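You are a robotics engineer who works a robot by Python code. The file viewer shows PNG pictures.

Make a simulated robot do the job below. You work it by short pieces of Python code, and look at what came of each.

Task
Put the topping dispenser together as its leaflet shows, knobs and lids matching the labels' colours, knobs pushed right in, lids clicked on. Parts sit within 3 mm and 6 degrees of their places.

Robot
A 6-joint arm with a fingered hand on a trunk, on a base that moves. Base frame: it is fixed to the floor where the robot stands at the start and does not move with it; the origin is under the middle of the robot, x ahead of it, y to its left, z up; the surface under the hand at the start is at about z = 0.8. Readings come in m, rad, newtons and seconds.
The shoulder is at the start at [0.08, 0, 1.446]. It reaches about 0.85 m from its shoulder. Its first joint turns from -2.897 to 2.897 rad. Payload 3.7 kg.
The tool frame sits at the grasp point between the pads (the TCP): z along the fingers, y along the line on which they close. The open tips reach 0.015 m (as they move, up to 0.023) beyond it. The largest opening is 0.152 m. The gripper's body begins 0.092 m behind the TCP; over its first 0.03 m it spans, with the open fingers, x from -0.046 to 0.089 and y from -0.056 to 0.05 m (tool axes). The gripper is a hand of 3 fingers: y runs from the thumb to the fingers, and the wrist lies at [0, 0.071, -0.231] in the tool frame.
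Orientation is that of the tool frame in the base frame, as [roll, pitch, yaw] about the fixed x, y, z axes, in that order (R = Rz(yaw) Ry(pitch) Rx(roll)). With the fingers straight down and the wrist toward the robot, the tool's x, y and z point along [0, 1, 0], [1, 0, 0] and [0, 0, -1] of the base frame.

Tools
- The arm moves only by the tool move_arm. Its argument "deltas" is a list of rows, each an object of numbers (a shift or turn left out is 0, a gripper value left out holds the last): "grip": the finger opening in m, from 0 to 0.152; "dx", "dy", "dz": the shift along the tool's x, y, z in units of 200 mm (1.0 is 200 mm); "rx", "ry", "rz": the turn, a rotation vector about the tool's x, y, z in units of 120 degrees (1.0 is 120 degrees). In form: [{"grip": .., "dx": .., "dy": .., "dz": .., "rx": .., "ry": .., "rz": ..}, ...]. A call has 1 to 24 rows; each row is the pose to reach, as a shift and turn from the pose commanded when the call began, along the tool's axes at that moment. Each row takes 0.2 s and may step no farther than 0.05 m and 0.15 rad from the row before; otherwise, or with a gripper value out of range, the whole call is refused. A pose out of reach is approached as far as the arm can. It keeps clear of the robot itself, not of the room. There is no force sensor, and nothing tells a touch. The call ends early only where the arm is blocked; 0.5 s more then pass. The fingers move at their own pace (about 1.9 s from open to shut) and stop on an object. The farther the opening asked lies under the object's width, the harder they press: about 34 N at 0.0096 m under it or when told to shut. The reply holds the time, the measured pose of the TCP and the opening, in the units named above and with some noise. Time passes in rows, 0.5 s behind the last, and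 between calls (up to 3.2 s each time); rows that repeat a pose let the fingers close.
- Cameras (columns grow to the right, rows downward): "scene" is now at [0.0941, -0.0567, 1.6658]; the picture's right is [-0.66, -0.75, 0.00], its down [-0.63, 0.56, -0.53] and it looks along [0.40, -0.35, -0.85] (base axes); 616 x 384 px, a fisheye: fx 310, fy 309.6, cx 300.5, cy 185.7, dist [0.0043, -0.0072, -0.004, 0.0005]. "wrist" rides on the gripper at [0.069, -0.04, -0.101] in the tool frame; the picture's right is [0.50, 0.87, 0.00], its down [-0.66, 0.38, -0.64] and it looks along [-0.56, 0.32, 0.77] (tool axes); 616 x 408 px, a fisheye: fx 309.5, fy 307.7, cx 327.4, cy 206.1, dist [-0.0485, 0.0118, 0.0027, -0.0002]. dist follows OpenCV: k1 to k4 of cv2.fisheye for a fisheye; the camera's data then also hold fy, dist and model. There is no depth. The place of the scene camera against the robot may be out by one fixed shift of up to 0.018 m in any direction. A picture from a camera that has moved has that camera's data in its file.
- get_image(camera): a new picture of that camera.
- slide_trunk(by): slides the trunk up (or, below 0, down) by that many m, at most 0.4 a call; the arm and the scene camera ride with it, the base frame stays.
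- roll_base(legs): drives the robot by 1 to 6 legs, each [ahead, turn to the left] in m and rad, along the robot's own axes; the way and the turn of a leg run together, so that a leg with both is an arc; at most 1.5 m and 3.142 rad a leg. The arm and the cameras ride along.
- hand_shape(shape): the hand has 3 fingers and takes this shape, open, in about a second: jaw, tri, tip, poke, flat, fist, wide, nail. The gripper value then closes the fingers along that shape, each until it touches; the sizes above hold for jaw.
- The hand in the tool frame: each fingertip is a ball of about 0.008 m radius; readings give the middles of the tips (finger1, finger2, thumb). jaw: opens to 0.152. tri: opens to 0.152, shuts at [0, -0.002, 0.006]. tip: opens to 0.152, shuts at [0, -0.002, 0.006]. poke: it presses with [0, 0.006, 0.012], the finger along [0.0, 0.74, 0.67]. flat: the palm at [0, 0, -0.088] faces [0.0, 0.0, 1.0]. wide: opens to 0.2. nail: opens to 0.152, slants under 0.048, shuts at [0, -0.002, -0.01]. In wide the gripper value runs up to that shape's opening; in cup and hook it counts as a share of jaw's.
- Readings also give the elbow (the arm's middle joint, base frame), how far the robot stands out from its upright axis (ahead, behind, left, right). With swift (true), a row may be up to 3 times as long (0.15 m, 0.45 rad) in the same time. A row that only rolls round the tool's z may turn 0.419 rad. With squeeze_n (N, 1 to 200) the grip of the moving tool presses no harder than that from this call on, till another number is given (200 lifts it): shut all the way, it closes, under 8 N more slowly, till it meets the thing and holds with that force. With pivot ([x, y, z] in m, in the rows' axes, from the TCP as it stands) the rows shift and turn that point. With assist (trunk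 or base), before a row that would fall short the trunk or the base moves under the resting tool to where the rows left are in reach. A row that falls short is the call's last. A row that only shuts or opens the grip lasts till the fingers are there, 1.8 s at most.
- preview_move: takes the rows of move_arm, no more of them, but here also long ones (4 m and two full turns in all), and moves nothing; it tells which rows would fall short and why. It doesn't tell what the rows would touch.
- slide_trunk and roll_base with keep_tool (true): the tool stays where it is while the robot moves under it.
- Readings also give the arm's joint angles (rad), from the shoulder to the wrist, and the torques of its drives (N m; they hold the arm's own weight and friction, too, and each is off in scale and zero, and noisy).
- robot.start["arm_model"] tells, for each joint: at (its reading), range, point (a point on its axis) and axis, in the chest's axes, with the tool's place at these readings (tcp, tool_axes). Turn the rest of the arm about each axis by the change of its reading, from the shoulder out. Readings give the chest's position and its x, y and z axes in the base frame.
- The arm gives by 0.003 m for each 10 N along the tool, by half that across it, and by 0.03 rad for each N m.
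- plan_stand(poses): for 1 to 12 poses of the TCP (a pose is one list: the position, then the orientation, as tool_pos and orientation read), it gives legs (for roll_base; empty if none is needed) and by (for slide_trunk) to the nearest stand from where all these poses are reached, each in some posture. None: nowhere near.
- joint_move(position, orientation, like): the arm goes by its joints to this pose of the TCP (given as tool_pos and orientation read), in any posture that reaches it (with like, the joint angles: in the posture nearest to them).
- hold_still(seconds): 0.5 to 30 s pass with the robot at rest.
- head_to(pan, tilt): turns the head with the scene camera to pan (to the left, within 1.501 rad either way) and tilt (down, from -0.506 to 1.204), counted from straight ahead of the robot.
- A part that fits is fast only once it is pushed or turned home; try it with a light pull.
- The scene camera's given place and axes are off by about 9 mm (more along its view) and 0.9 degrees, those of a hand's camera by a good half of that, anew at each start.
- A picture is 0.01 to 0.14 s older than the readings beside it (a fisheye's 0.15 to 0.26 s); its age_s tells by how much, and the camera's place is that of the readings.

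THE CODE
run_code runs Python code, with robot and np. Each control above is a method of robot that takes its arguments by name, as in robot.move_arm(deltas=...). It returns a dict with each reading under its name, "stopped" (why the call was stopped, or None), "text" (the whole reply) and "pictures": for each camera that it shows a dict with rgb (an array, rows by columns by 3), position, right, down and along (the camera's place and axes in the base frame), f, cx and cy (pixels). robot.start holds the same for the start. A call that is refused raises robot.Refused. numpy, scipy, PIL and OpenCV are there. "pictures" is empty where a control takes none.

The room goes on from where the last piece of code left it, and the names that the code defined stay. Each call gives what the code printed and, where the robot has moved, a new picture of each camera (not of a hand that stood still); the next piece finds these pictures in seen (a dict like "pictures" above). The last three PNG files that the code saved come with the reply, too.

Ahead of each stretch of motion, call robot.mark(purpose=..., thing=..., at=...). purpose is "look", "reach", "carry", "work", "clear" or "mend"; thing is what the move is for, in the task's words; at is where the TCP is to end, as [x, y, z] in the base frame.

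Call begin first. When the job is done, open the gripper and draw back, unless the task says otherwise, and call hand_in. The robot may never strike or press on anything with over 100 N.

Request:
begin()

```text
The code runs in /workdir/runs/start0.
clock: 0.0
tool_pos: [0.5368, 0.0446, 0.9223]
orientation: [-3.141, 0.001, 1.57]
width: 0.152
shape: jaw
fingertips: [[0.0735, 0.0418, 0.0067], [-0.0729, 0.0422, 0.0064], [-0.0003, -0.0844, 0.0062]]
joint angles: [-0.086, 0.874, 0.0, 0.44, 0.059, -2.011, 0.091]
joint torques: [0.47, 16.05, -0.26, 3.6, 0.03, -0.62, -0.09]
elbow: [0.3648, 0.0236, 1.2538]
trunk travel left (down, up): [-0.806, 0.034]
robot x, y, heading: [0.0018, 0.0, 0.003]
stands out: [0.66, 0.268, 0.304, 0.304]
chest position: [-0.0005, -0.0007, 1.4458]
chest axes: [[1.0, 0.0, 0.0], [0.0, 1.0, 0.0], [0.0, 0.0, 1.0]]
head pan, tilt: [-0.724, 1.009]
at 0 s; pictures: scene, wrist
```

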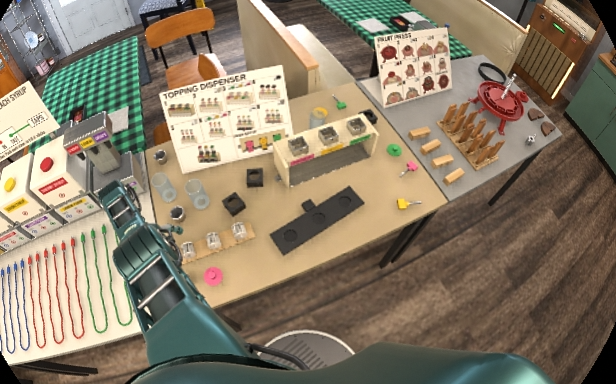

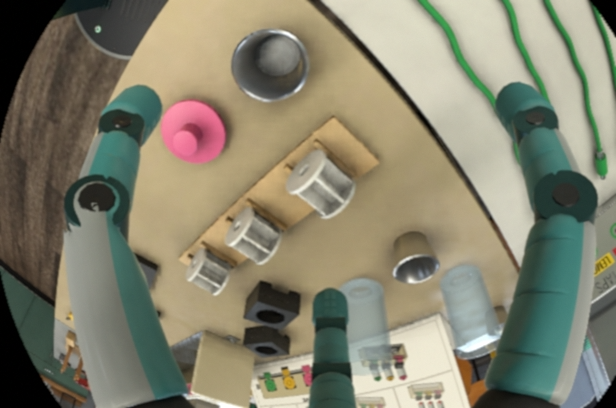

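```python
import numpy as np, cv2, json
from PIL import Image
print(robot.start.keys())
for k,v in robot.start.items():
    if k!='pictures': print(k, v)
for c,p in robot.start['pictures'].items():
    print(c, {k:v for k,v in p.items() if k!='rgb'})
s=robot.start['pictures']['scene']['rgb']
def crop(img,x0,y0,x1,y1,sc,name):
    im=Image.fromarray(img[y0:y1,x0:x1]).resize(((x1-x0)*sc,(y1-y0)*sc),Image.BICUBIC); im.save(name)
crop(s,150,55,310,180,8,'a.png')
crop(s,140,80,450,310,4,'b.png')
```

```text
dict_keys(['stopped', 'text', 'clock', 'tool_pos', 'orientation', 'width', 'shape', 'fingertips', 'joint angles', 'joint torques', 'elbow', 'trunk travel left (down, up)', 'robot x, y, heading', 'stands out', 'chest position', 'chest axes', 'head pan, tilt', 'pictures', 'arm_model'])
stopped None
text clock: 0.0
tool_pos: [0.5368, 0.0446, 0.9223]
orientation: [-3.141, 0.001, 1.57]
width: 0.152
shape: jaw
fingertips: [[0.0735, 0.0418, 0.0067], [-0.0729, 0.0422, 0.0064], [-0.0003, -0.0844, 0.0062]]
joint angles: [-0.086, 0.874, 0.0, 0.44, 0.059, -2.011, 0.091]
joint torques: [0.47, 16.05, -0.26, 3.6, 0.03, -0.62, -0.09]
elbow: [0.3648, 0.0236, 1.2538]
trunk travel left (down, up): [-0.806, 0.034]
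robot x, y, heading: [0.0018, 0.0, 0.003]
stands out: [0.66, 0.268, 0.304, 0.304]
chest position: [-0.0005, -0.0007, 1.4458]
chest axes: [[1.0, 0.0, 0.0], [0.0, 1.0, 0.0], [0.0, 0.0, 1.0]]
head pan, tilt: [-0.724, 1.009]
clock 0.0
tool_pos [0.5368, 0.0446, 0.9223]
orientation [-3.141, 0.001, 1.57]
width 0.152
shape jaw
fingertips [[0.0735, 0.0418, 0.0067], [-0.0729, 0.0422, 0.0064], [-0.0003, -0.0844, 0.0062]]
joint angles [-0.086, 0.874, 0.0, 0.44, 0.059, -2.011, 0.091]
joint torques [0.47, 16.05, -0.26, 3.6, 0.03, -0.62, -0.09]
elbow [0.3648, 0.0236, 1.2538]
trunk travel left (down, up) [-0.806, 0.034]
robot x, y, heading [0.0018, 0.0, 0.003]
stands out [0.66, 0.268, 0.304, 0.304]
chest position [-0.0005, -0.0007, 1.4458]
chest axes [[1.0, 0.0, 0.0], [0.0, 1.0, 0.0], [0.0, 0.0, 1.0]]
head pan, tilt [-0.724, 1.009]
arm_model {'at': [-0.08482, 0.87424, 0.0, 0.44, 0.06021, -2.0101, 0.09076], 'range': [[-2.86234, 2.86234], [-1.15192, 2.16421], [0.0, 0.0], [0.03491, 2.56563], [-2.86234, 2.86234], [-2.00713, 0.95993], [-3.00197, 3.00197]], 'point': [[0.0799, 0.0, 0.0983], [0.0799, 0.0, 0.0001], [0.1582, 0.0066, -0.0656], [0.3632, 0.0241, -0.192], [0.4351, 0.0302, -0.2471], [0.6066, 0.0448, -0.2923], [0.5616, 0.0448, -0.3459]], 'axis': [[0.0, 0.0, -1.0], [0.0848, -0.9964, 0.0], [0.0, 0.0, 0.0], [0.0848, -0.9964, 0.0], [0.9638, 0.082, -0.2536], [0.0694, -0.9959, -0.0582], [-0.6428, 0.0, -0.7661]], 'slides': [False, False, False, False, False, False, False], 'tcp': [0.5359, 0.0448, -0.5228], 'tool_axes': [[0.0, 1.0, 0.0], [1.0, 0.0, 0.0], [0.0, 0.0, -1.0]]}
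scene {'position': array([ 0.0941, -0.0567,  1.6658]), 'right': array([-0.6631, -0.7485,  0.    ]), 'down': array([-0.6334,  0.5611, -0.5329]), 'along': array([ 0.3989, -0.3534, -0.8461]), 'f': 310.0, 'cx': 300.5, 'cy': 185.7, 'fy': 309.6, 'dist': array([ 0.0043, -0.0072, -0.004 ,  0.0005]), 'model': 'fisheye', 'age_s': 0.154}
wrist {'position': array([0.4965, 0.1155, 1.0244]), 'right': array([8.662e-01, 4.996e-01, 5.000e-04]), 'down': array([ 0.3822, -0.6633,  0.6434]), 'along': array([ 0.3218, -0.5571, -0.7656]), 'f': 309.5, 'cx': 327.4, 'cy': 206.1, 'fy': 307.7, 'dist': array([-0.0485,  0.0118,  0.0027, -0.0002]), 'model': 'fisheye', 'age_s': 0.224}
at 0 s; pictures: a.png, b.png
```

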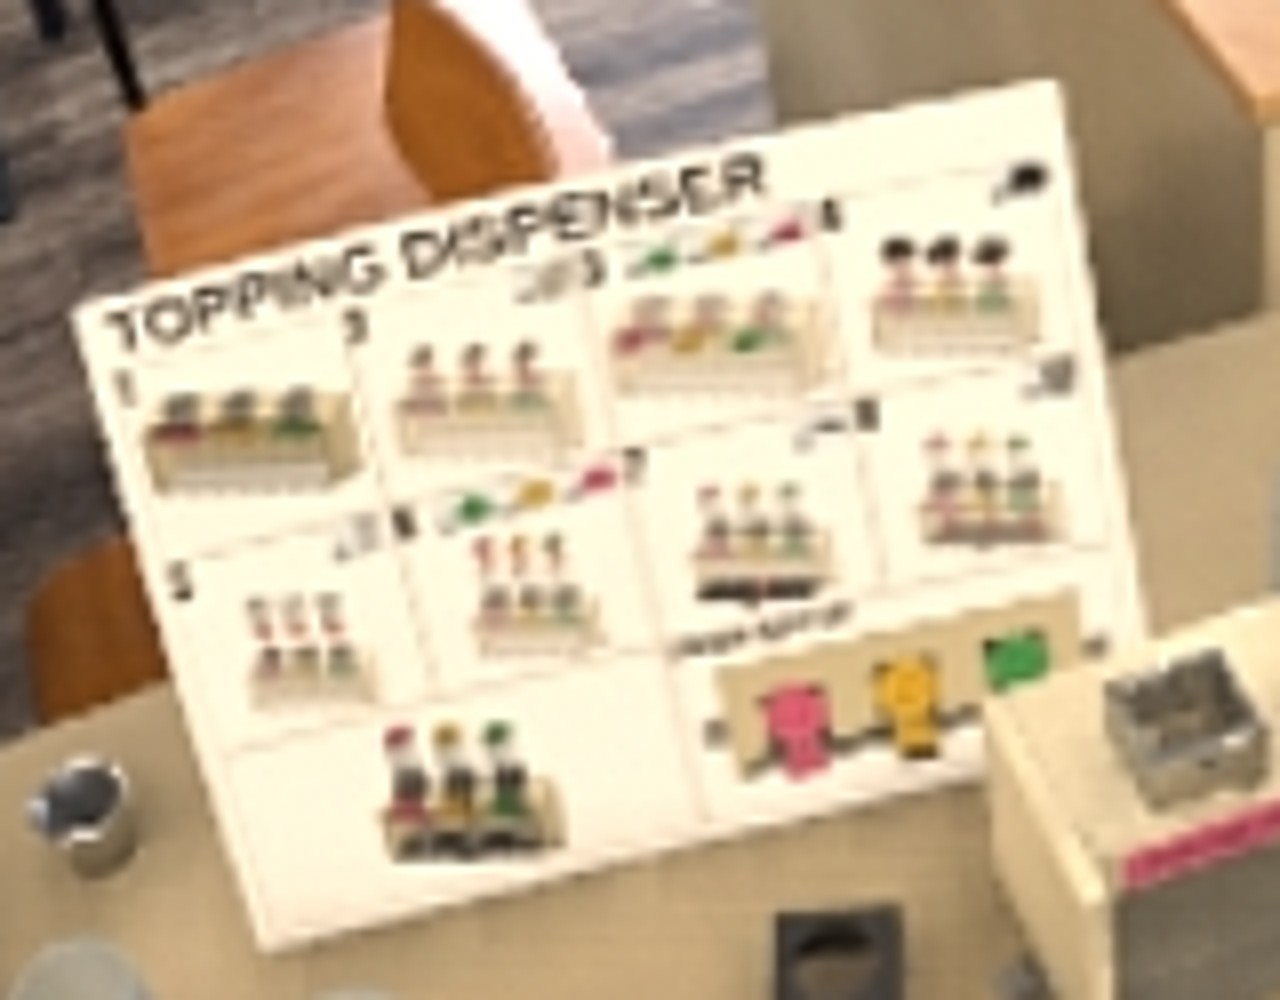

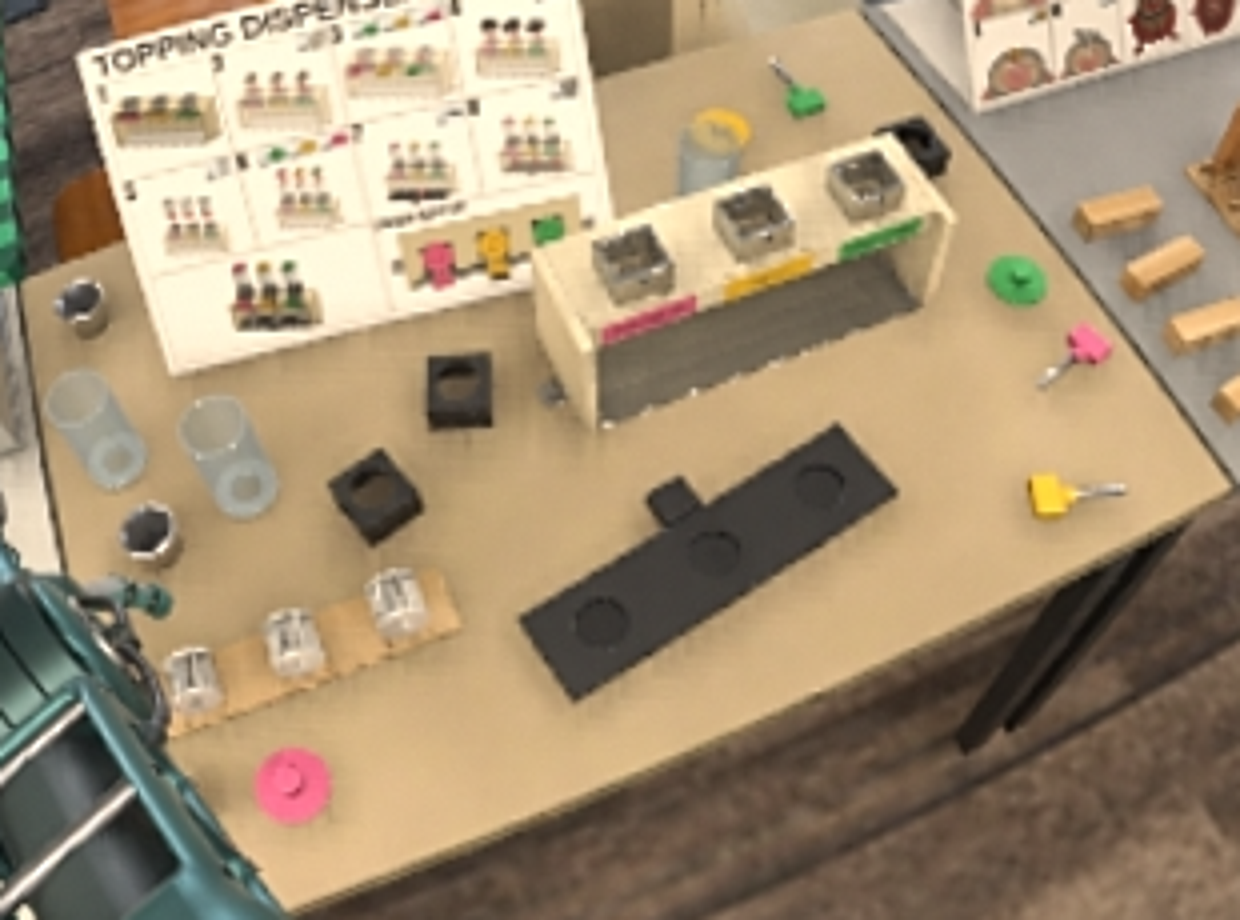

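```python
from scipy.spatial.transform import Rotation as Rot
def camR(p): return np.array([p['right'],p['down'],p['along']],float)
def project(p,X):
    X=np.asarray(X,float); sh=X.shape[:-1]; X=X.reshape(-1,3)
    c=(X-p['position'])@camR(p).T
    r=np.hypot(c[:,0],c[:,1]); th=np.arctan2(r,c[:,2]); k=p['dist']
    td=th*(1+k[0]*th**2+k[1]*th**4+k[2]*th**6+k[3]*th**8)
    s=np.where(r>1e-12,td/np.maximum(r,1e-12),0)
    return np.stack([p['cx']+p['f']*c[:,0]*s,p['cy']+p['fy']*c[:,1]*s],-1).reshape(*sh,2)
def ray(p,uv):
    uv=np.asarray(uv,float); sh=uv.shape[:-1]; uv=uv.reshape(-1,2)
    x=(uv[:,0]-p['cx'])/p['f']; y=(uv[:,1]-p['cy'])/p['fy']; td=np.hypot(x,y); th=td.copy(); k=p['dist']
    for i in range(20):
        f=th*(1+k[0]*th**2+k[1]*th**4+k[2]*th**6+k[3]*th**8)-td
        d=1+3*k[0]*th**2+5*k[1]*th**4+7*k[2]*th**6+9*k[3]*th**8
        th-=f/d
    s=np.sin(th)/np.maximum(td,1e-12)
    d=np.stack([x*s,y*s,np.cos(th)],-1)@camR(p)
    return (d/np.linalg.norm(d,axis=-1,keepdims=True)).reshape(*sh,3)
def onz(p,uv,z):
    d=ray(p,uv); t=(z-p['position'][2])/d[...,2]
    return p['position']+d*t[...,None]
def tri(obs):
    A=np.zeros((3,3)); b=np.zeros(3)
    for p,uv in obs:
        d=ray(p,uv); M=np.eye(3)-np.outer(d,d); A+=M; b+=M@p['position']
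    X=np.linalg.solve(A,b)
    return X,[np.round(project(p,X)-np.array(uv),1) for p,uv in obs]
def planeview(p,O,ex,ey,w,h,res):
    # O top-left, ex to the right, ey downward
    u,v=np.meshgrid(np.arange(int(w/res))*res,np.arange(int(h/res))*res)
    X=np.array(O)+u[...,None]*np.array(ex)+v[...,None]*np.array(ey)
    m=project(p,X).astype(np.float32)
    return cv2.remap(p['rgb'],m[...,0],m[...,1],cv2.INTER_CUBIC)
def getpic(cam,n=1):
    ims=[]
    for i in range(n):
        r=robot.get_image(camera=cam); p=r['pictures'][cam] if 'pictures' in r else r
        ims.append(p['rgb'].astype(np.float32))
    p=dict(p); p['rgb']=np.clip(np.mean(ims,0)+.5,0,255).astype(np.uint8); return p
r=robot.get_image(camera='scene'); print(r.keys(), r['text'])
S0=getpic('scene',6); W0=getpic('wrist',4)
print({k:v for k,v in S0.items() if k!='rgb'})
def topview(p,z,x0,x1,y0,y1,res=0.001,grid=0.1,name='a.png'):
    im=planeview(p,[x1,y1,z],[0,-1,0],[-1,0,0],y1-y0,x1-x0,res).copy()
    if grid:
        for x in np.arange(np.ceil(x0/grid)*grid,x1,grid):
            v=int(round((x1-x)/res)); cv2.line(im,(0,v),(12,v),(255,0,0),1); cv2.putText(im,'%.2f'%x,(14,v+4),0,0.4,(255,0,0),1)
            for y in np.arange(np.ceil(y0/grid)*grid,y1,grid):
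                u=int(round((y1-y)/res)); cv2.drawMarker(im,(u,v),(255,0,0),cv2.MARKER_CROSS,7,1)
        for y in np.arange(np.ceil(y0/grid)*grid,y1,grid):
            u=int(round((y1-y)/res)); cv2.putText(im,'%.2f'%y,(u-15,12),0,0.4,(255,0,0),1)
    if name: Image.fromarray(im).save(name)
    return im
topview(S0,0.8,-0.1,1.15,-1.05,0.3,0.001)
crop(S0['rgb'],150,55,310,180,8,'b.png')
```

```text
dict_keys(['stopped', 'text', 'taken', 'pictures']) taken
{'position': array([ 0.0941, -0.0567,  1.6658]), 'right': array([-0.6631, -0.7485,  0.    ]), 'down': array([-0.6334,  0.5611, -0.5329]), 'along': array([ 0.3989, -0.3534, -0.8461]), 'f': 310.0, 'cx': 300.5, 'cy': 185.7, 'fy': 309.6, 'dist': array([ 0.0043, -0.0072, -0.004 ,  0.0005]), 'model': 'fisheye', 'age_s': 0.154}
at 0 s; pictures: a.png, b.png
```

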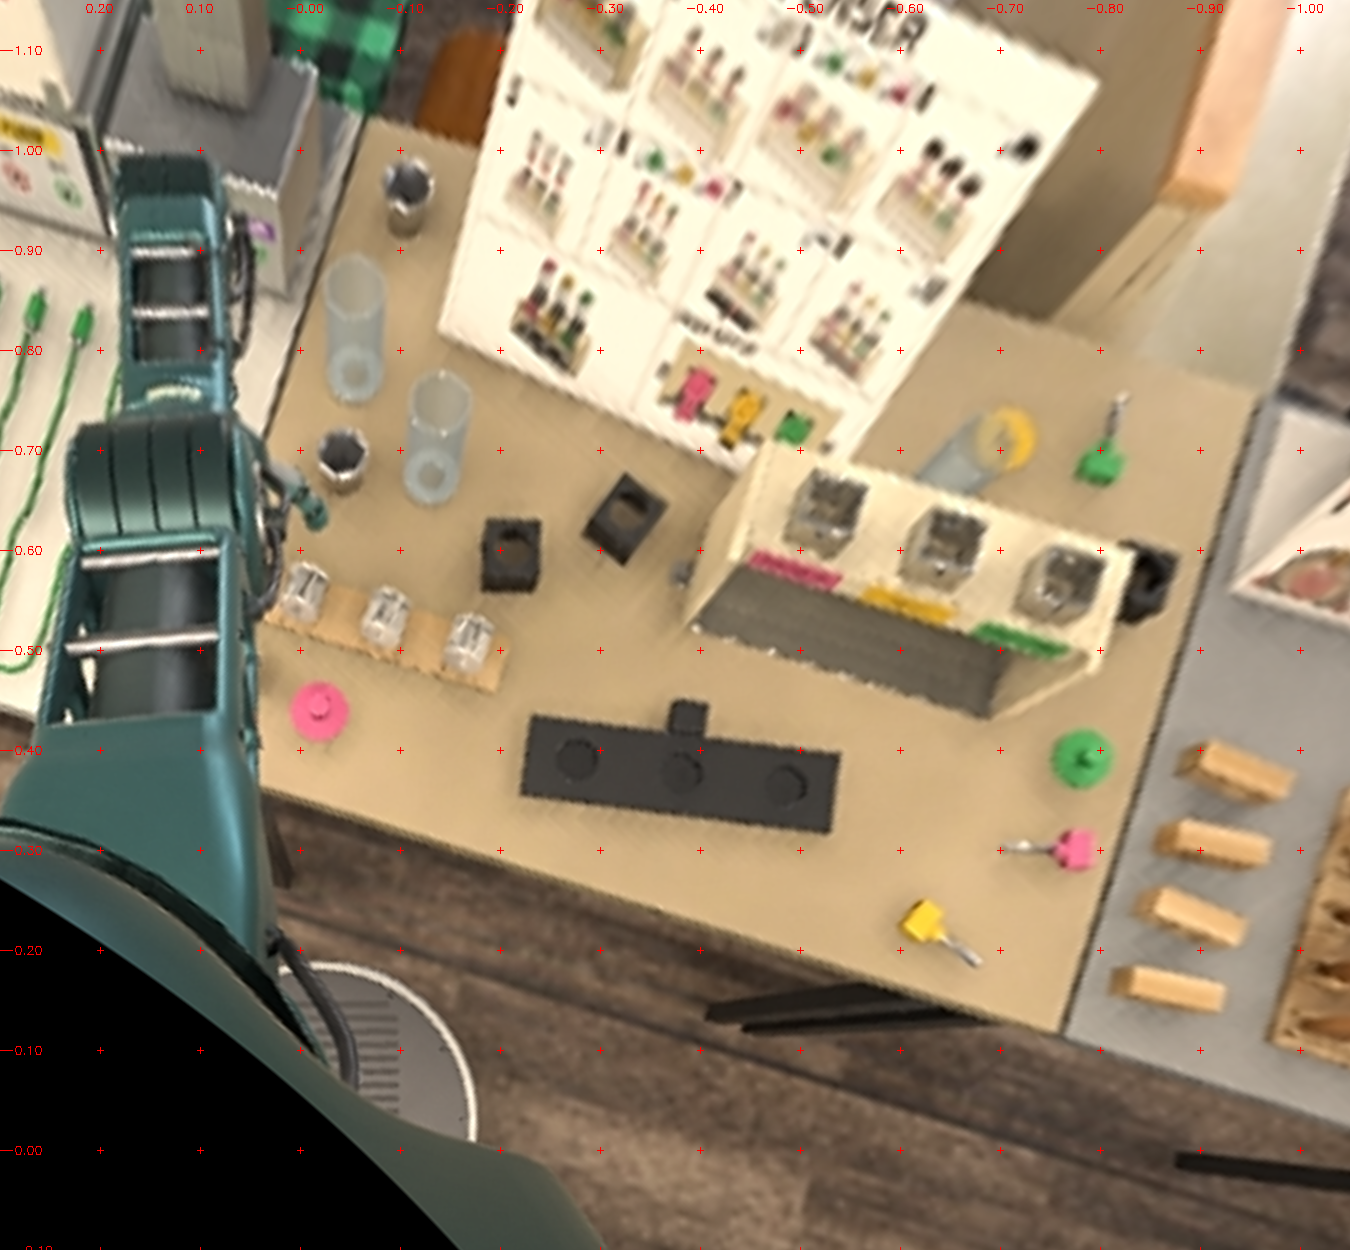

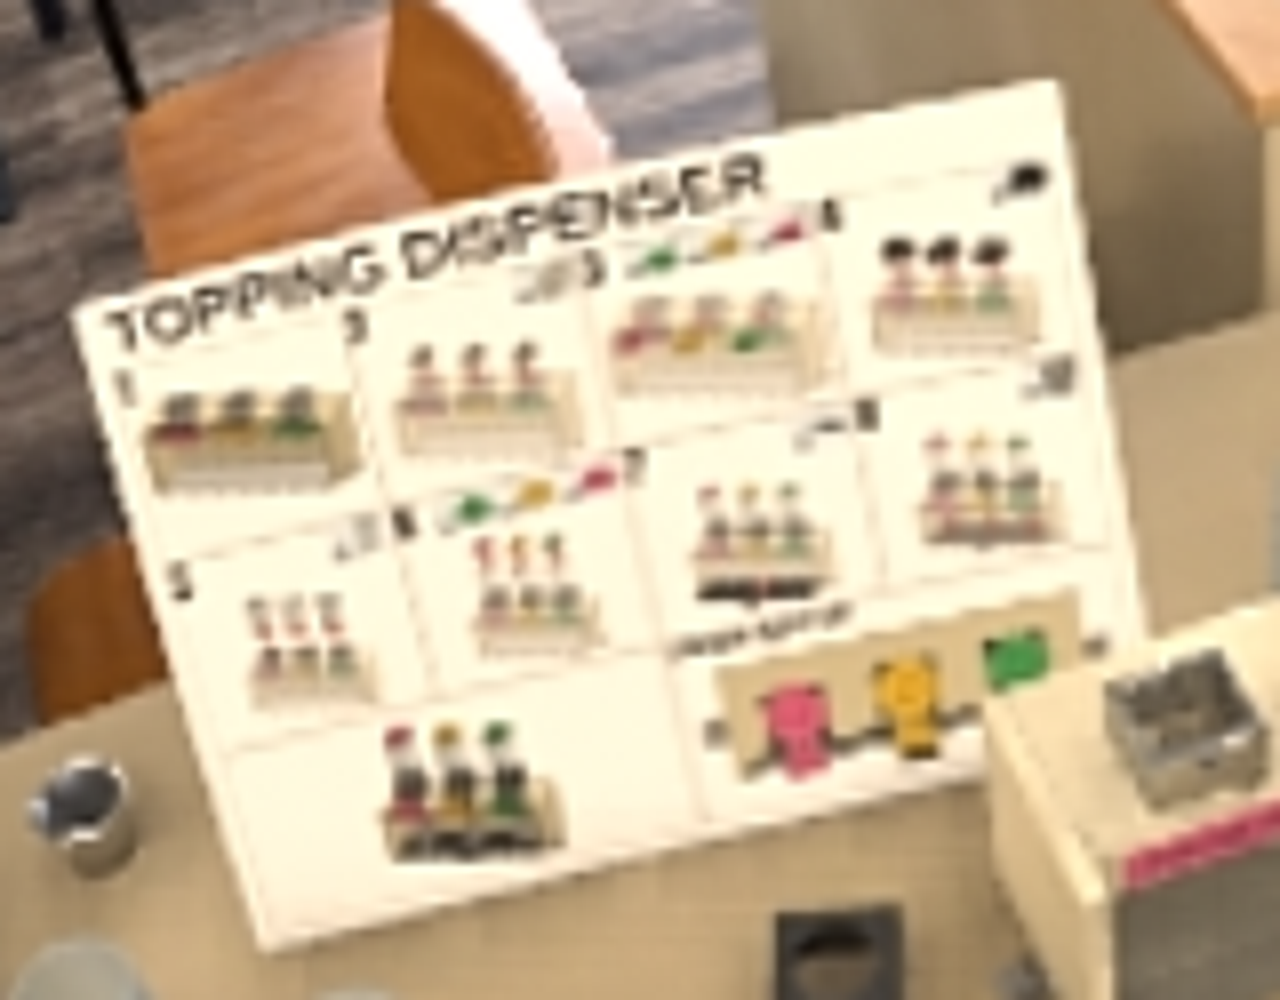

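```python
crop(W0['rgb'],140,10,400,310,4,'a.png')
crop(W0['rgb'],170,230,520,408,4,'b.png')
crop(S0['rgb'],265,85,430,220,8,'c.png')
```

```text
at 0 s; pictures: a.png, b.png, c.png
```

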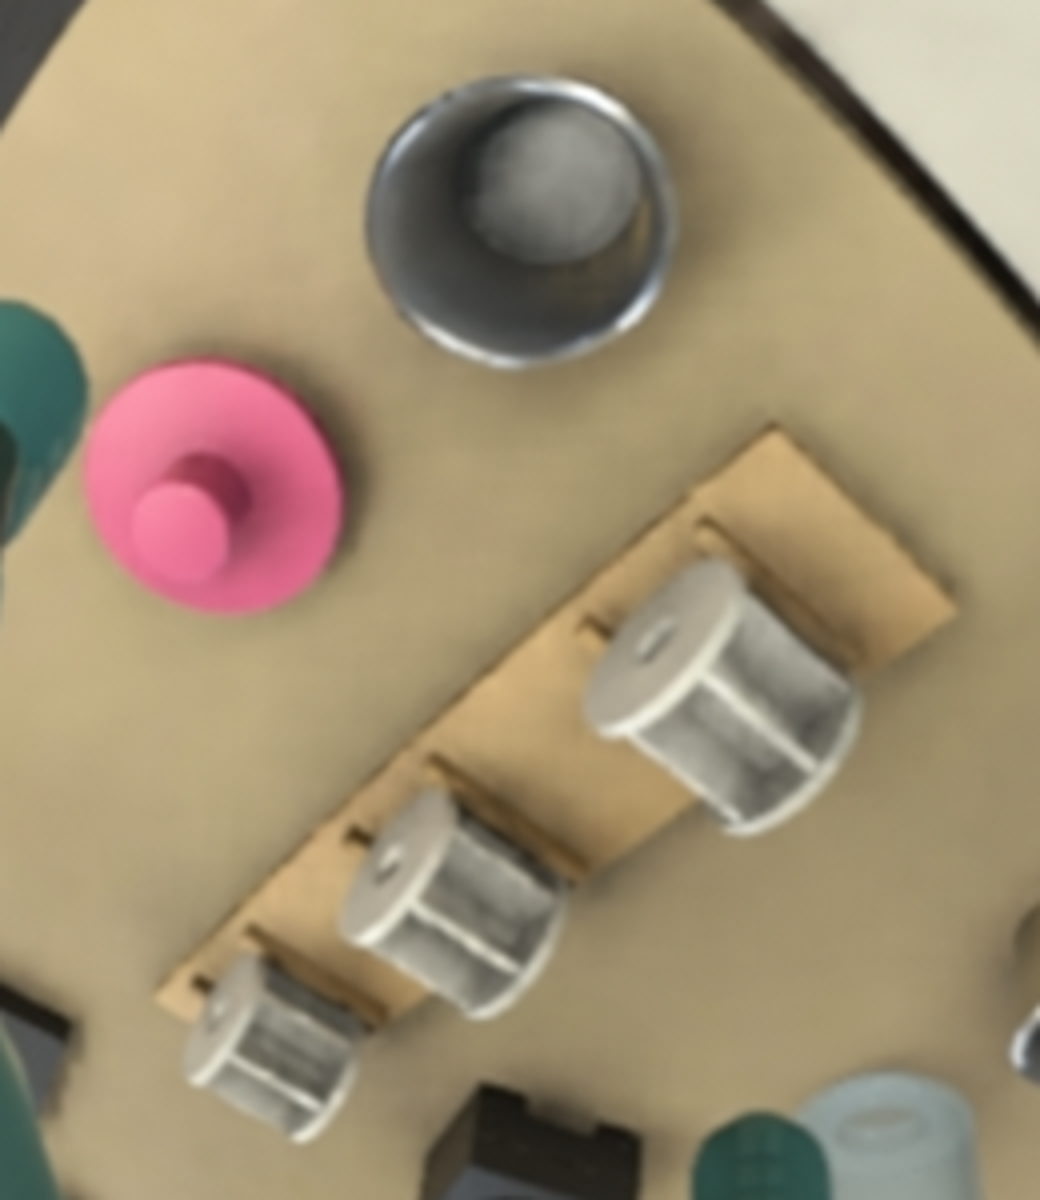

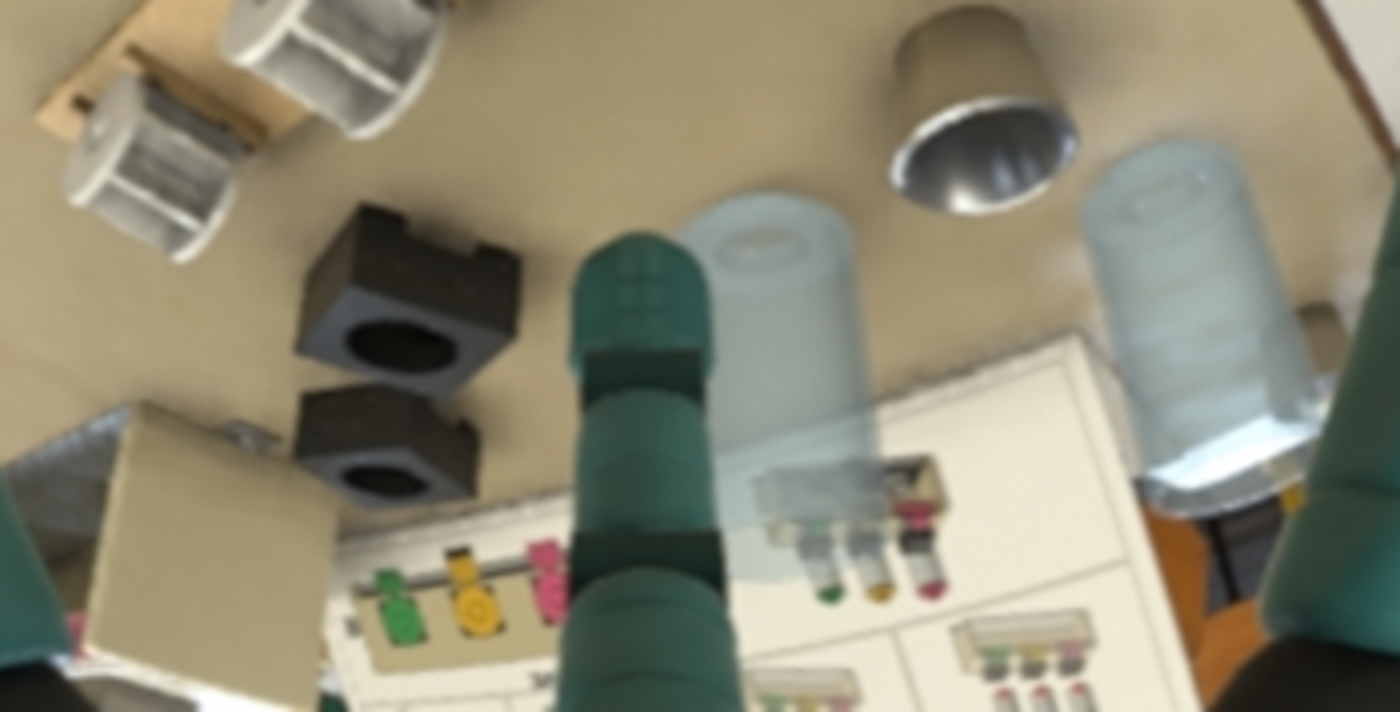

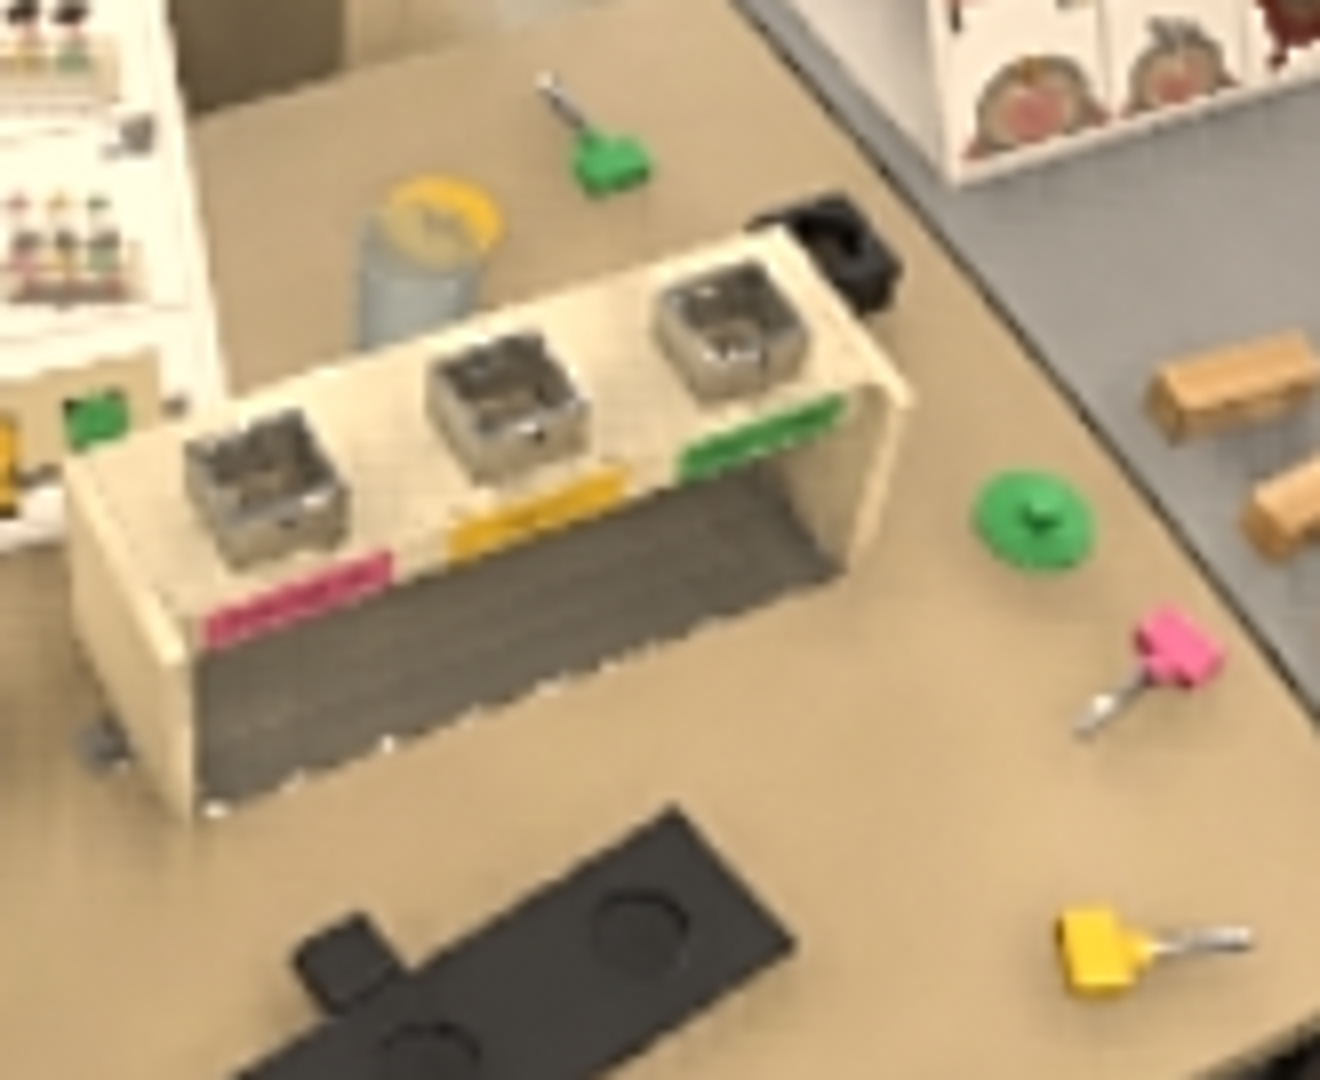

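```python
AM=robot.start['arm_model']
q0=np.array(AM['at']); QR=np.array(AM['range']); PT=np.array(AM['point']); AX=np.array(AM['axis'])
T0=np.eye(4); T0[:3,:3]=np.array(AM['tool_axes']).T; T0[:3,3]=AM['tcp']
JJ=[0,1,3,4,5,6]
def screw(i,a):
    ax=AX[i]/np.linalg.norm(AX[i]); K=np.array([[0,-ax[2],ax[1]],[ax[2],0,-ax[0]],[-ax[1],ax[0],0]])
    R=np.eye(3)+np.sin(a)*K+(1-np.cos(a))*K@K; T=np.eye(4); T[:3,:3]=R; T[:3,3]=PT[i]-R@PT[i]; return T
def fk(q,full=False):
    T=np.eye(4); ps=[];axs=[]
    for i in JJ:
        ps.append(T[:3,:3]@PT[i]+T[:3,3]); axs.append(T[:3,:3]@(AX[i]/np.linalg.norm(AX[i])))
        T=T@screw(i,q[i]-q0[i])
    T=T@T0
    return (T,np.array(ps),np.array(axs)) if full else T
# analytic IK (spherical wrist)
SH=np.array([0.0799,0,0.0001]); WC0=PT[5]; WT=T0[:3,:3].T@(WC0-T0[:3,3]); print('wrist in tool',WT)
def _pl(v):
    return np.hypot(v[0],v[1]),v[2]
e=PT[3]-SH; w=WC0-PT[3]
L1=np.linalg.norm(e); L2=np.linalg.norm(w); a1_0=np.arctan2(e[2],np.hypot(e[0],e[1])); a2_0=np.arctan2(w[2],np.hypot(w[0],w[1]))
az0=np.arctan2((WC0-SH)[1],(WC0-SH)[0])
print(L1,L2,np.degrees([a1_0,a2_0]),az0)
for i in JJ:
    q=q0.copy(); q[i]+=0.1; T,ps,axs=fk(q,True); print(i,np.round(T[:3,3]-T0[:3,3],4),np.round(ps[4]-WC0,4))
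print(np.linalg.norm(np.cross(AX[4],WC0-PT[4])), np.linalg.norm(np.cross(AX[6],WC0-PT[6])), AX[4]@AX[5],AX[5]@AX[6],AX[4]@AX[6])
for nm,a,b in [('pinklid top',(213,275),(186,139)),('wheel3',(239,229),(210,270)),('wheel2',(213,240),(253,236)),('leaf corner',(183,173),(440,313)),('base FL corner bottom',(289,186),(204,331)),('rack corner',(254,235),(179,259)),('cup rim',(177,213),(416,269))]:
    print(nm,tri([(S0,a),(W0,b)]))
```

```text
wrist in tool [ 0.      0.0707 -0.2305]
0.34313570201889515 0.26406843809891406 [-34.04451346 -22.32289138] 0.08485366658734979
0 [ 0.0022 -0.0457  0.    ] [ 0.0018 -0.0528  0.    ]
1 [0.0497 0.0042 0.0484] [0.0265 0.0023 0.0542]
3 [0.032  0.0027 0.019 ] [0.0088 0.0007 0.0249]
4 [-0.0016  0.024   0.0017] [-0.  0.  0.]
5 [ 0.0233  0.002  -0.0059] [0. 0. 0.]
6 [-0.0004 -0.0094  0.0003] [0. 0. 0.]
7.196461352637729e-05 2.0420000000041794e-05 -1.656000000000569e-05 -2.3300000000000404e-05 -0.42524768
pinklid top (array([ 0.44252952, -0.02698321,  0.8127351 ]), [array([ 0. , -2.9]), array([-3.7, -9.1])])
wheel3 (array([ 0.50658437, -0.17043807,  0.82416556]), [array([-1. , -2.4]), array([-4.4, -5.5])])
wheel2 (array([ 0.52882447, -0.08749617,  0.82743184]), [array([-1.2, -2.8]), array([-6.2, -7.8])])
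leaf corner (array([ 0.82121879, -0.1355333 ,  0.81069025]), [array([-2.1, -1.2]), array([-5.3, -2. ])])
base FL corner bottom (array([ 0.53614604, -0.39108484,  0.80289217]), [array([-1.5, -2.6]), array([-3.9, -4.2])])
rack corner (array([ 0.46765383, -0.19648533,  0.80835951]), [array([-0.8, -2.5]), array([-3.8, -5.3])])
cup rim (array([ 0.67298215, -0.03995177,  0.84511449]), [array([-2.5, -1.9]), array([-9. , -4.7])])
at 0 s; pictures: none, as the robot has not moved
```

```python
def rotax(ax,a):
    ax=np.asarray(ax,float); return Rot.from_rotvec(ax/np.linalg.norm(ax)*a).as_matrix()
def wrap(a): return (a+np.pi)%(2*np.pi)-np.pi
A4,A5,A6=[AX[i]/np.linalg.norm(AX[i]) for i in (4,5,6)]
def ik(p,R,alls=False):
    # p,R in chest frame; returns list of solutions (7-vectors) with margin
    W=np.asarray(p)+R@WT-SH; az=np.arctan2(W[1],W[0]); r=np.hypot(W[0],W[1]); D=np.hypot(r,W[2])
    c=(D*D-L1*L1-L2*L2)/(2*L1*L2)
    if abs(c)>1: return []
    out=[]
    b=np.arccos(c)
    a1=np.arctan2(W[2],r)-np.arctan2(L2*np.sin(b),L1+L2*np.cos(b))
    q=q0.copy(); q[0]=q0[0]-(az-az0); q[1]=q0[1]+a1-a1_0; q[3]=q0[3]+b-(a2_0-a1_0)
    R3=(screw(0,q[0]-q0[0])@screw(1,q[1]-q0[1])@screw(3,q[3]-q0[3]))[:3,:3]
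    M=R3.T@R@T0[:3,:3].T   # = R5(d5) R6(d6) R7(d7)
    d=M@A6; ang=np.arccos(np.clip(d@A4,-1,1))
    for sg in (-1,1):
        q6=sg*ang; d6=q6-q0[5]
        v=rotax(A5,d6)@A6
        vp=v-A4*(v@A4); dp=d-A4*(d@A4)
        d5=np.arctan2(A4@np.cross(vp,dp),vp@dp)
        M7=(rotax(A4,d5)@rotax(A5,d6)).T@M
        d7=Rot.from_matrix(M7).as_rotvec()@A6
        qq=q.copy(); qq[4]=wrap(q0[4]+d5); qq[5]=q6; qq[6]=wrap(q0[6]+d7)
        m=min(min(qq[i]-QR[i,0],QR[i,1]-qq[i]) for i in JJ if i!=3); m=min(m,b,QR[3,1]-qq[3])
        if alls or m>0: out.append((qq,m))
    return out
def Rdown(psi):
    # fingers down, tool y at azimuth psi (base frame)
    y=np.array([np.cos(psi),np.sin(psi),0]); z=np.array([0,0,-1.]); return np.stack([np.cross(y,z),y,z],1)
print(ik(T0[:3,3],T0[:3,:3],True))
for dz in (-0.65,-0.55,-0.45,-0.35,-0.25):
    print('TCP below shoulder',dz)
    for r in (0.25,0.3,0.35,0.4,0.45,0.5,0.55,0.6,0.65):
        s=''
        for ps in range(-180,181,10):
            so=ik([0.08+r,0,dz],Rdown(np.radians(ps)))
            s+='.' if not so else ('#' if so[0][0][5]<0 and so[0][1]>0.08 else ('+' if so[0][0][5]<0 else 'f'))
        print('  r=%.2f'%r,s)
```

```text
[(array([-0.08482   ,  0.87424   ,  0.        ,  0.44      ,  0.06021   ,
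       -2.01002047,  0.09076   ]), np.float64(-0.0028904712941946187)), (array([-0.08482   ,  0.87424   ,  0.        ,  0.44      , -3.08131561,
        2.01002047, -3.05077416]), np.float64(-1.0500904712941947))]
TCP below shoulder -0.65
  r=0.25 .############++.......++############.
  r=0.30 .##############+++.+++##############.
  r=0.35 .###################################.
  r=0.40 .###########.............###########.
  r=0.45 .#######.....................#######.
  r=0.50 .##...............................##.
  r=0.55 .....................................
  r=0.60 .....................................
  r=0.65 .....................................
TCP below shoulder -0.55
  r=0.25 .#########.................#########.
  r=0.30 .#########+...............+#########.
  r=0.35 .##########...............##########.
  r=0.40 .##########+.............+##########.
  r=0.45 .###############.....###############.
  r=0.50 .#########.................#########.
  r=0.55 .#####.........................#####.
  r=0.60 .....................................
  r=0.65 .....................................
TCP below shoulder -0.45
  r=0.25 .+#####+.....................+#####+.
  r=0.30 .+#####+.....................+#####+.
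  r=0.35 .+######+...................+######+.
  r=0.40 .+######+...................+######+.
  r=0.45 .+#######+.................+#######+.
  r=0.50 .+#########+.............+#########+.
  r=0.55 .+########.................########+.
  r=0.60 .#####.........................#####.
  r=0.65 .....................................
TCP below shoulder -0.35
  r=0.25 .....................................
  r=0.30 ..+...............................+..
  r=0.35 ..#++...........................++#..
  r=0.40 ..###+.........................+###..
  r=0.45 ..####++.....................++####..
  r=0.50 .+######+...................+######+.
  r=0.55 .+########+...............+########+.
  r=0.60 .+#######...................#######+.
  r=0.65 .###.............................###.
TCP below shoulder -0.25
  r=0.25 .....................................
  r=0.30 .....................................
  r=0.35 .....................................
  r=0.40 .....................................
  r=0.45 .....................................
  r=0.50 ..##++.........................++##..
  r=0.55 ..#####+.....................+#####..
  r=0.60 .+########.................########+.
  r=0.65 .+###...........................###+.
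at 0 s; pictures: none, as the robot has not moved
```

```python
for i in range(5):
    p=robot.get_image(camera='wrist')['pictures']['wrist']; print(p['position'],p['right'],p['along'],p['age_s'])
def pose_of(r):
    return np.array(r['tool_pos'],float),Rot.from_euler('xyz',r['orientation']).as_matrix()
def row(p0,R0,p,R,g=None):
    d=R0.T@(np.asarray(p)-p0)/0.2; rv=Rot.from_matrix(R0.T@R).as_rotvec()/np.radians(120)
    o=dict(dx=float(d[0]),dy=float(d[1]),dz=float(d[2]),rx=float(rv[0]),ry=float(rv[1]),rz=float(rv[2]))
    if g is not None: o['grip']=float(g)
    return o
P,Rc=pose_of(robot.start)
for sgn in (1,-1):
    rows=[row(P,Rc,[0.08+0.38,0.03,0.88],Rdown(0.5)),row(P,Rc,[0.08+0.45,0,0.92],Rdown(np.radians(120)))]
    for az in (20,40,55,70,85,100,115):
        a=np.radians(az*sgn); rows.append(row(P,Rc,[0.08+0.45*np.cos(a),0.45*np.sin(a),0.92],Rdown(a+np.radians(120))))
    r=robot.preview_move(deltas=rows); print(r['text'])
```

```text
[0.4965 0.1155 1.0244] [8.662e-01 4.996e-01 5.000e-04] [ 0.3218 -0.5571 -0.7656] 0.224
[0.4965 0.1155 1.0244] [8.662e-01 4.996e-01 5.000e-04] [ 0.3218 -0.5571 -0.7656] 0.224
[0.4965 0.1155 1.0244] [8.662e-01 4.996e-01 5.000e-04] [ 0.3218 -0.5571 -0.7656] 0.224
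[0.4965 0.1155 1.0244] [8.662e-01 4.996e-01 5.000e-04] [ 0.3218 -0.5571 -0.7656] 0.224
[0.4965 0.1155 1.0244] [8.662e-01 4.996e-01 5.000e-04] [ 0.3218 -0.5571 -0.7656] 0.224
would fall short: row 1, 2, 6, 7, 8, 9 (row 1: joint 5 at its end (1 is at the shoulder); short by 0.085 m and 0.489 rad; another posture of the arm reaches the last pose; with assist the robot looks for a place from which the rows are in reach)
fingertips at the last pose, as now bent (base frame): [[-0.076, 0.331, 0.914], [-0.195, 0.415, 0.914], [-0.063, 0.476, 0.915]]
would fall short: row 1, 2 (row 1: joint 5 at its end (1 is at the shoulder); short by 0.085 m and 0.489 rad; another posture of the arm reaches the last pose; with assist the robot looks for a place from which the rows are in reach)
fingertips at the last pose, as now bent (base frame): [[-0.075, -0.332, 0.914], [-0.062, -0.477, 0.914], [-0.194, -0.416, 0.914]]
at 0 s; pictures: scene, wrist
```

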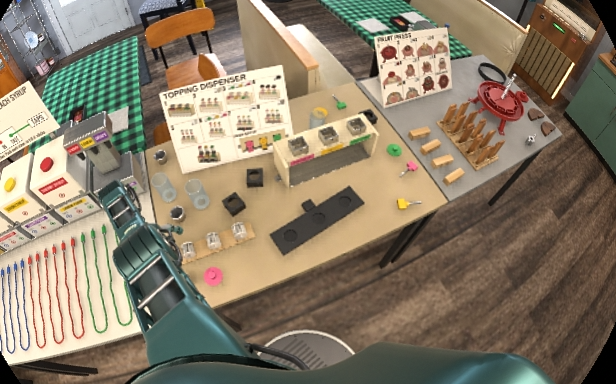

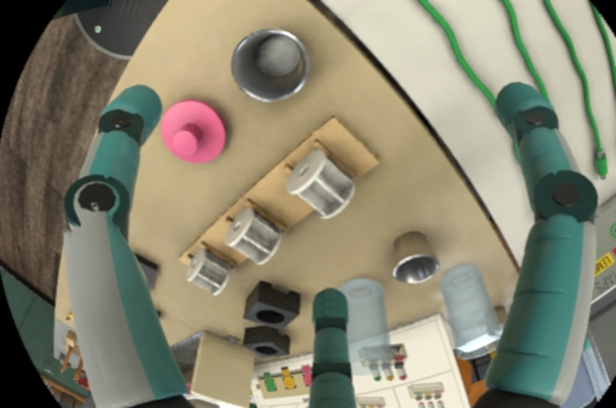

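```python
for sgn,ps in ((1,120),(1,-120),(-1,-120)):
    rows=[]
    s=np.sign(ps)
    def Rt(psi,tilt):  # tilt outward about base y
        return rotax([0,1,0],-tilt)@Rdown(psi)
    rows=[row(P,Rc,[0.55,0.04,0.95],Rt(0,0.3)),row(P,Rc,[0.55,0.02,0.95],Rt(s*1.0,0.3)),row(P,Rc,[0.08+0.45,0,0.92],Rdown(np.radians(ps)))]
    for az in (20,40,55,62,70,85,100):
        a=np.radians(az*sgn); rows.append(row(P,Rc,[0.08+0.45*np.cos(a),0.45*np.sin(a),0.92],Rdown(a+np.radians(ps))))
    r=robot.preview_move(deltas=rows); print(r['text']); 
print({k:v for k,v in r.items() if k not in('pictures','text')})
```

```text
would fall short: row 1, 2, 3, 7, 8, 9, 10 (row 1: joint 5 at its end (1 is at the shoulder); short by 0.031 m and 0.279 rad; another posture of the arm reaches the last pose; with assist the robot looks for a place from which the rows are in reach)
fingertips at the last pose, as now bent (base frame): [[0.015, 0.36, 0.915], [-0.078, 0.472, 0.915], [0.065, 0.497, 0.915]]
would fall short: row 1, 2, 3 (row 1: joint 5 at its end (1 is at the shoulder); short by 0.031 m and 0.279 rad; another posture of the arm reaches the last pose; with assist the robot looks for a place from which the rows are in reach)
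fingertips at the last pose, as now bent (base frame): [[0.065, 0.497, 0.915], [0.015, 0.36, 0.915], [-0.078, 0.472, 0.915]]
would fall short: row 1, 2, 3, 7, 8, 9, 10 (row 1: joint 5 at its end (1 is at the shoulder); short by 0.031 m and 0.279 rad; another posture of the arm reaches the last pose; with assist the robot looks for a place from which the rows are in reach)
fingertips at the last pose, as now bent (base frame): [[-0.078, -0.472, 0.914], [0.016, -0.36, 0.914], [0.066, -0.497, 0.914]]
{'stopped': None, 'would fall short': 'row 1, 2, 3, 7, 8, 9, 10 (row 1: joint 5 at its end (1 is at the shoulder); short by 0.031 m and 0.279 rad; another posture of the arm reaches the last pose; with assist the robot looks for a place from which the rows are in reach)', 'fingertips at the last pose, as now bent (base frame)': [[-0.078, -0.472, 0.914], [0.016, -0.36, 0.914], [0.066, -0.497, 0.914]]}
at 0 s; pictures: scene, wrist
```

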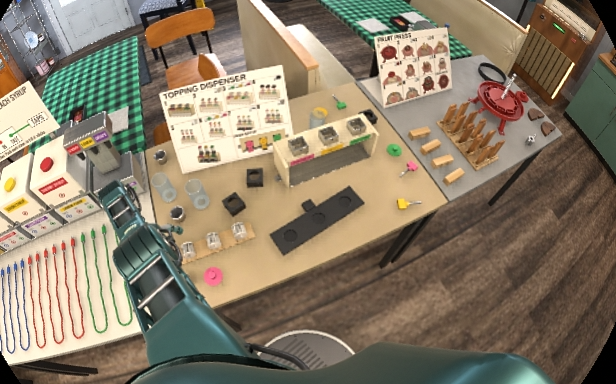

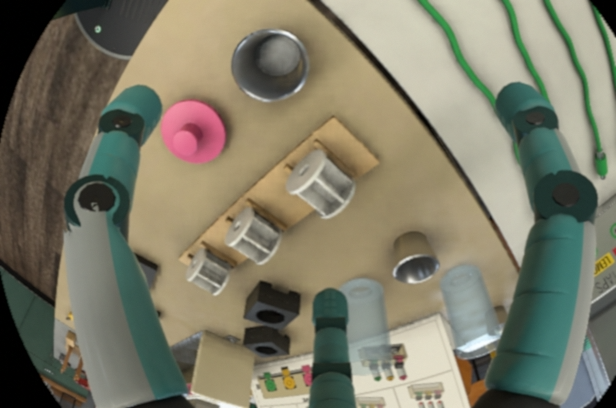

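```python
crop(S0['rgb'],190,190,460,370,5,'a.png')
a=onz(S0,(214,309),0.8); b=onz(S0,(447,203),0.8); print(a,b)
TH=np.arctan2((b-a)[1],(b-a)[0])+np.pi/2; print(np.degrees(TH))
EU=np.array([np.cos(TH),np.sin(TH),0]); EV=np.array([-np.sin(TH),np.cos(TH),0]); EZ=np.array([0,0,1.])
RT=np.stack([EU,EV,EZ],1)
def uv(X): return np.round(np.asarray(X)@RT,4)
def xyz(u,v,z): return RT@np.array([u,v,z],float)
print(uv(a),uv(b))
for nm,px,z in [('own leg foot',(381,267),0),('neigh foot',(393,262),0),('left leg',(236,330),0),('left neigh',(97,372),0),('base rim',(305,331),0.25),('base rim',(354,352),0.25),('base rim',(265,343),0.25)]:
    print(nm,uv(onz(S0,px,z)),np.round(onz(S0,px,z),3))
crop(W0['rgb'],0,0,200,408,3,'b.png')
```

```text
[0.35614728 0.03678033 0.8       ] [ 0.11522765 -0.74898842  0.8       ]
-17.045734933009683
[0.3297 0.1396 0.8   ] [ 0.3297 -0.6823  0.8   ]
own leg foot [ 0.3757 -0.6509  0.    ] [ 0.168 -0.732  0.   ]
neigh foot [ 0.3689 -0.7302  0.    ] [ 0.139 -0.806  0.   ]
left leg [0.3838 0.2204 0.    ] [0.431 0.098 0.   ]
left neigh [0.3875 1.1416 0.    ] [0.705 0.978 0.   ]
base rim [ 0.2185 -0.0995  0.25  ] [ 0.18  -0.159  0.25 ]
base rim [ 0.0352 -0.252   0.25  ] [-0.04  -0.251  0.25 ]
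base rim [0.2385 0.0847 0.25  ] [0.253 0.011 0.25 ]
at 0 s; pictures: a.png, b.png
```

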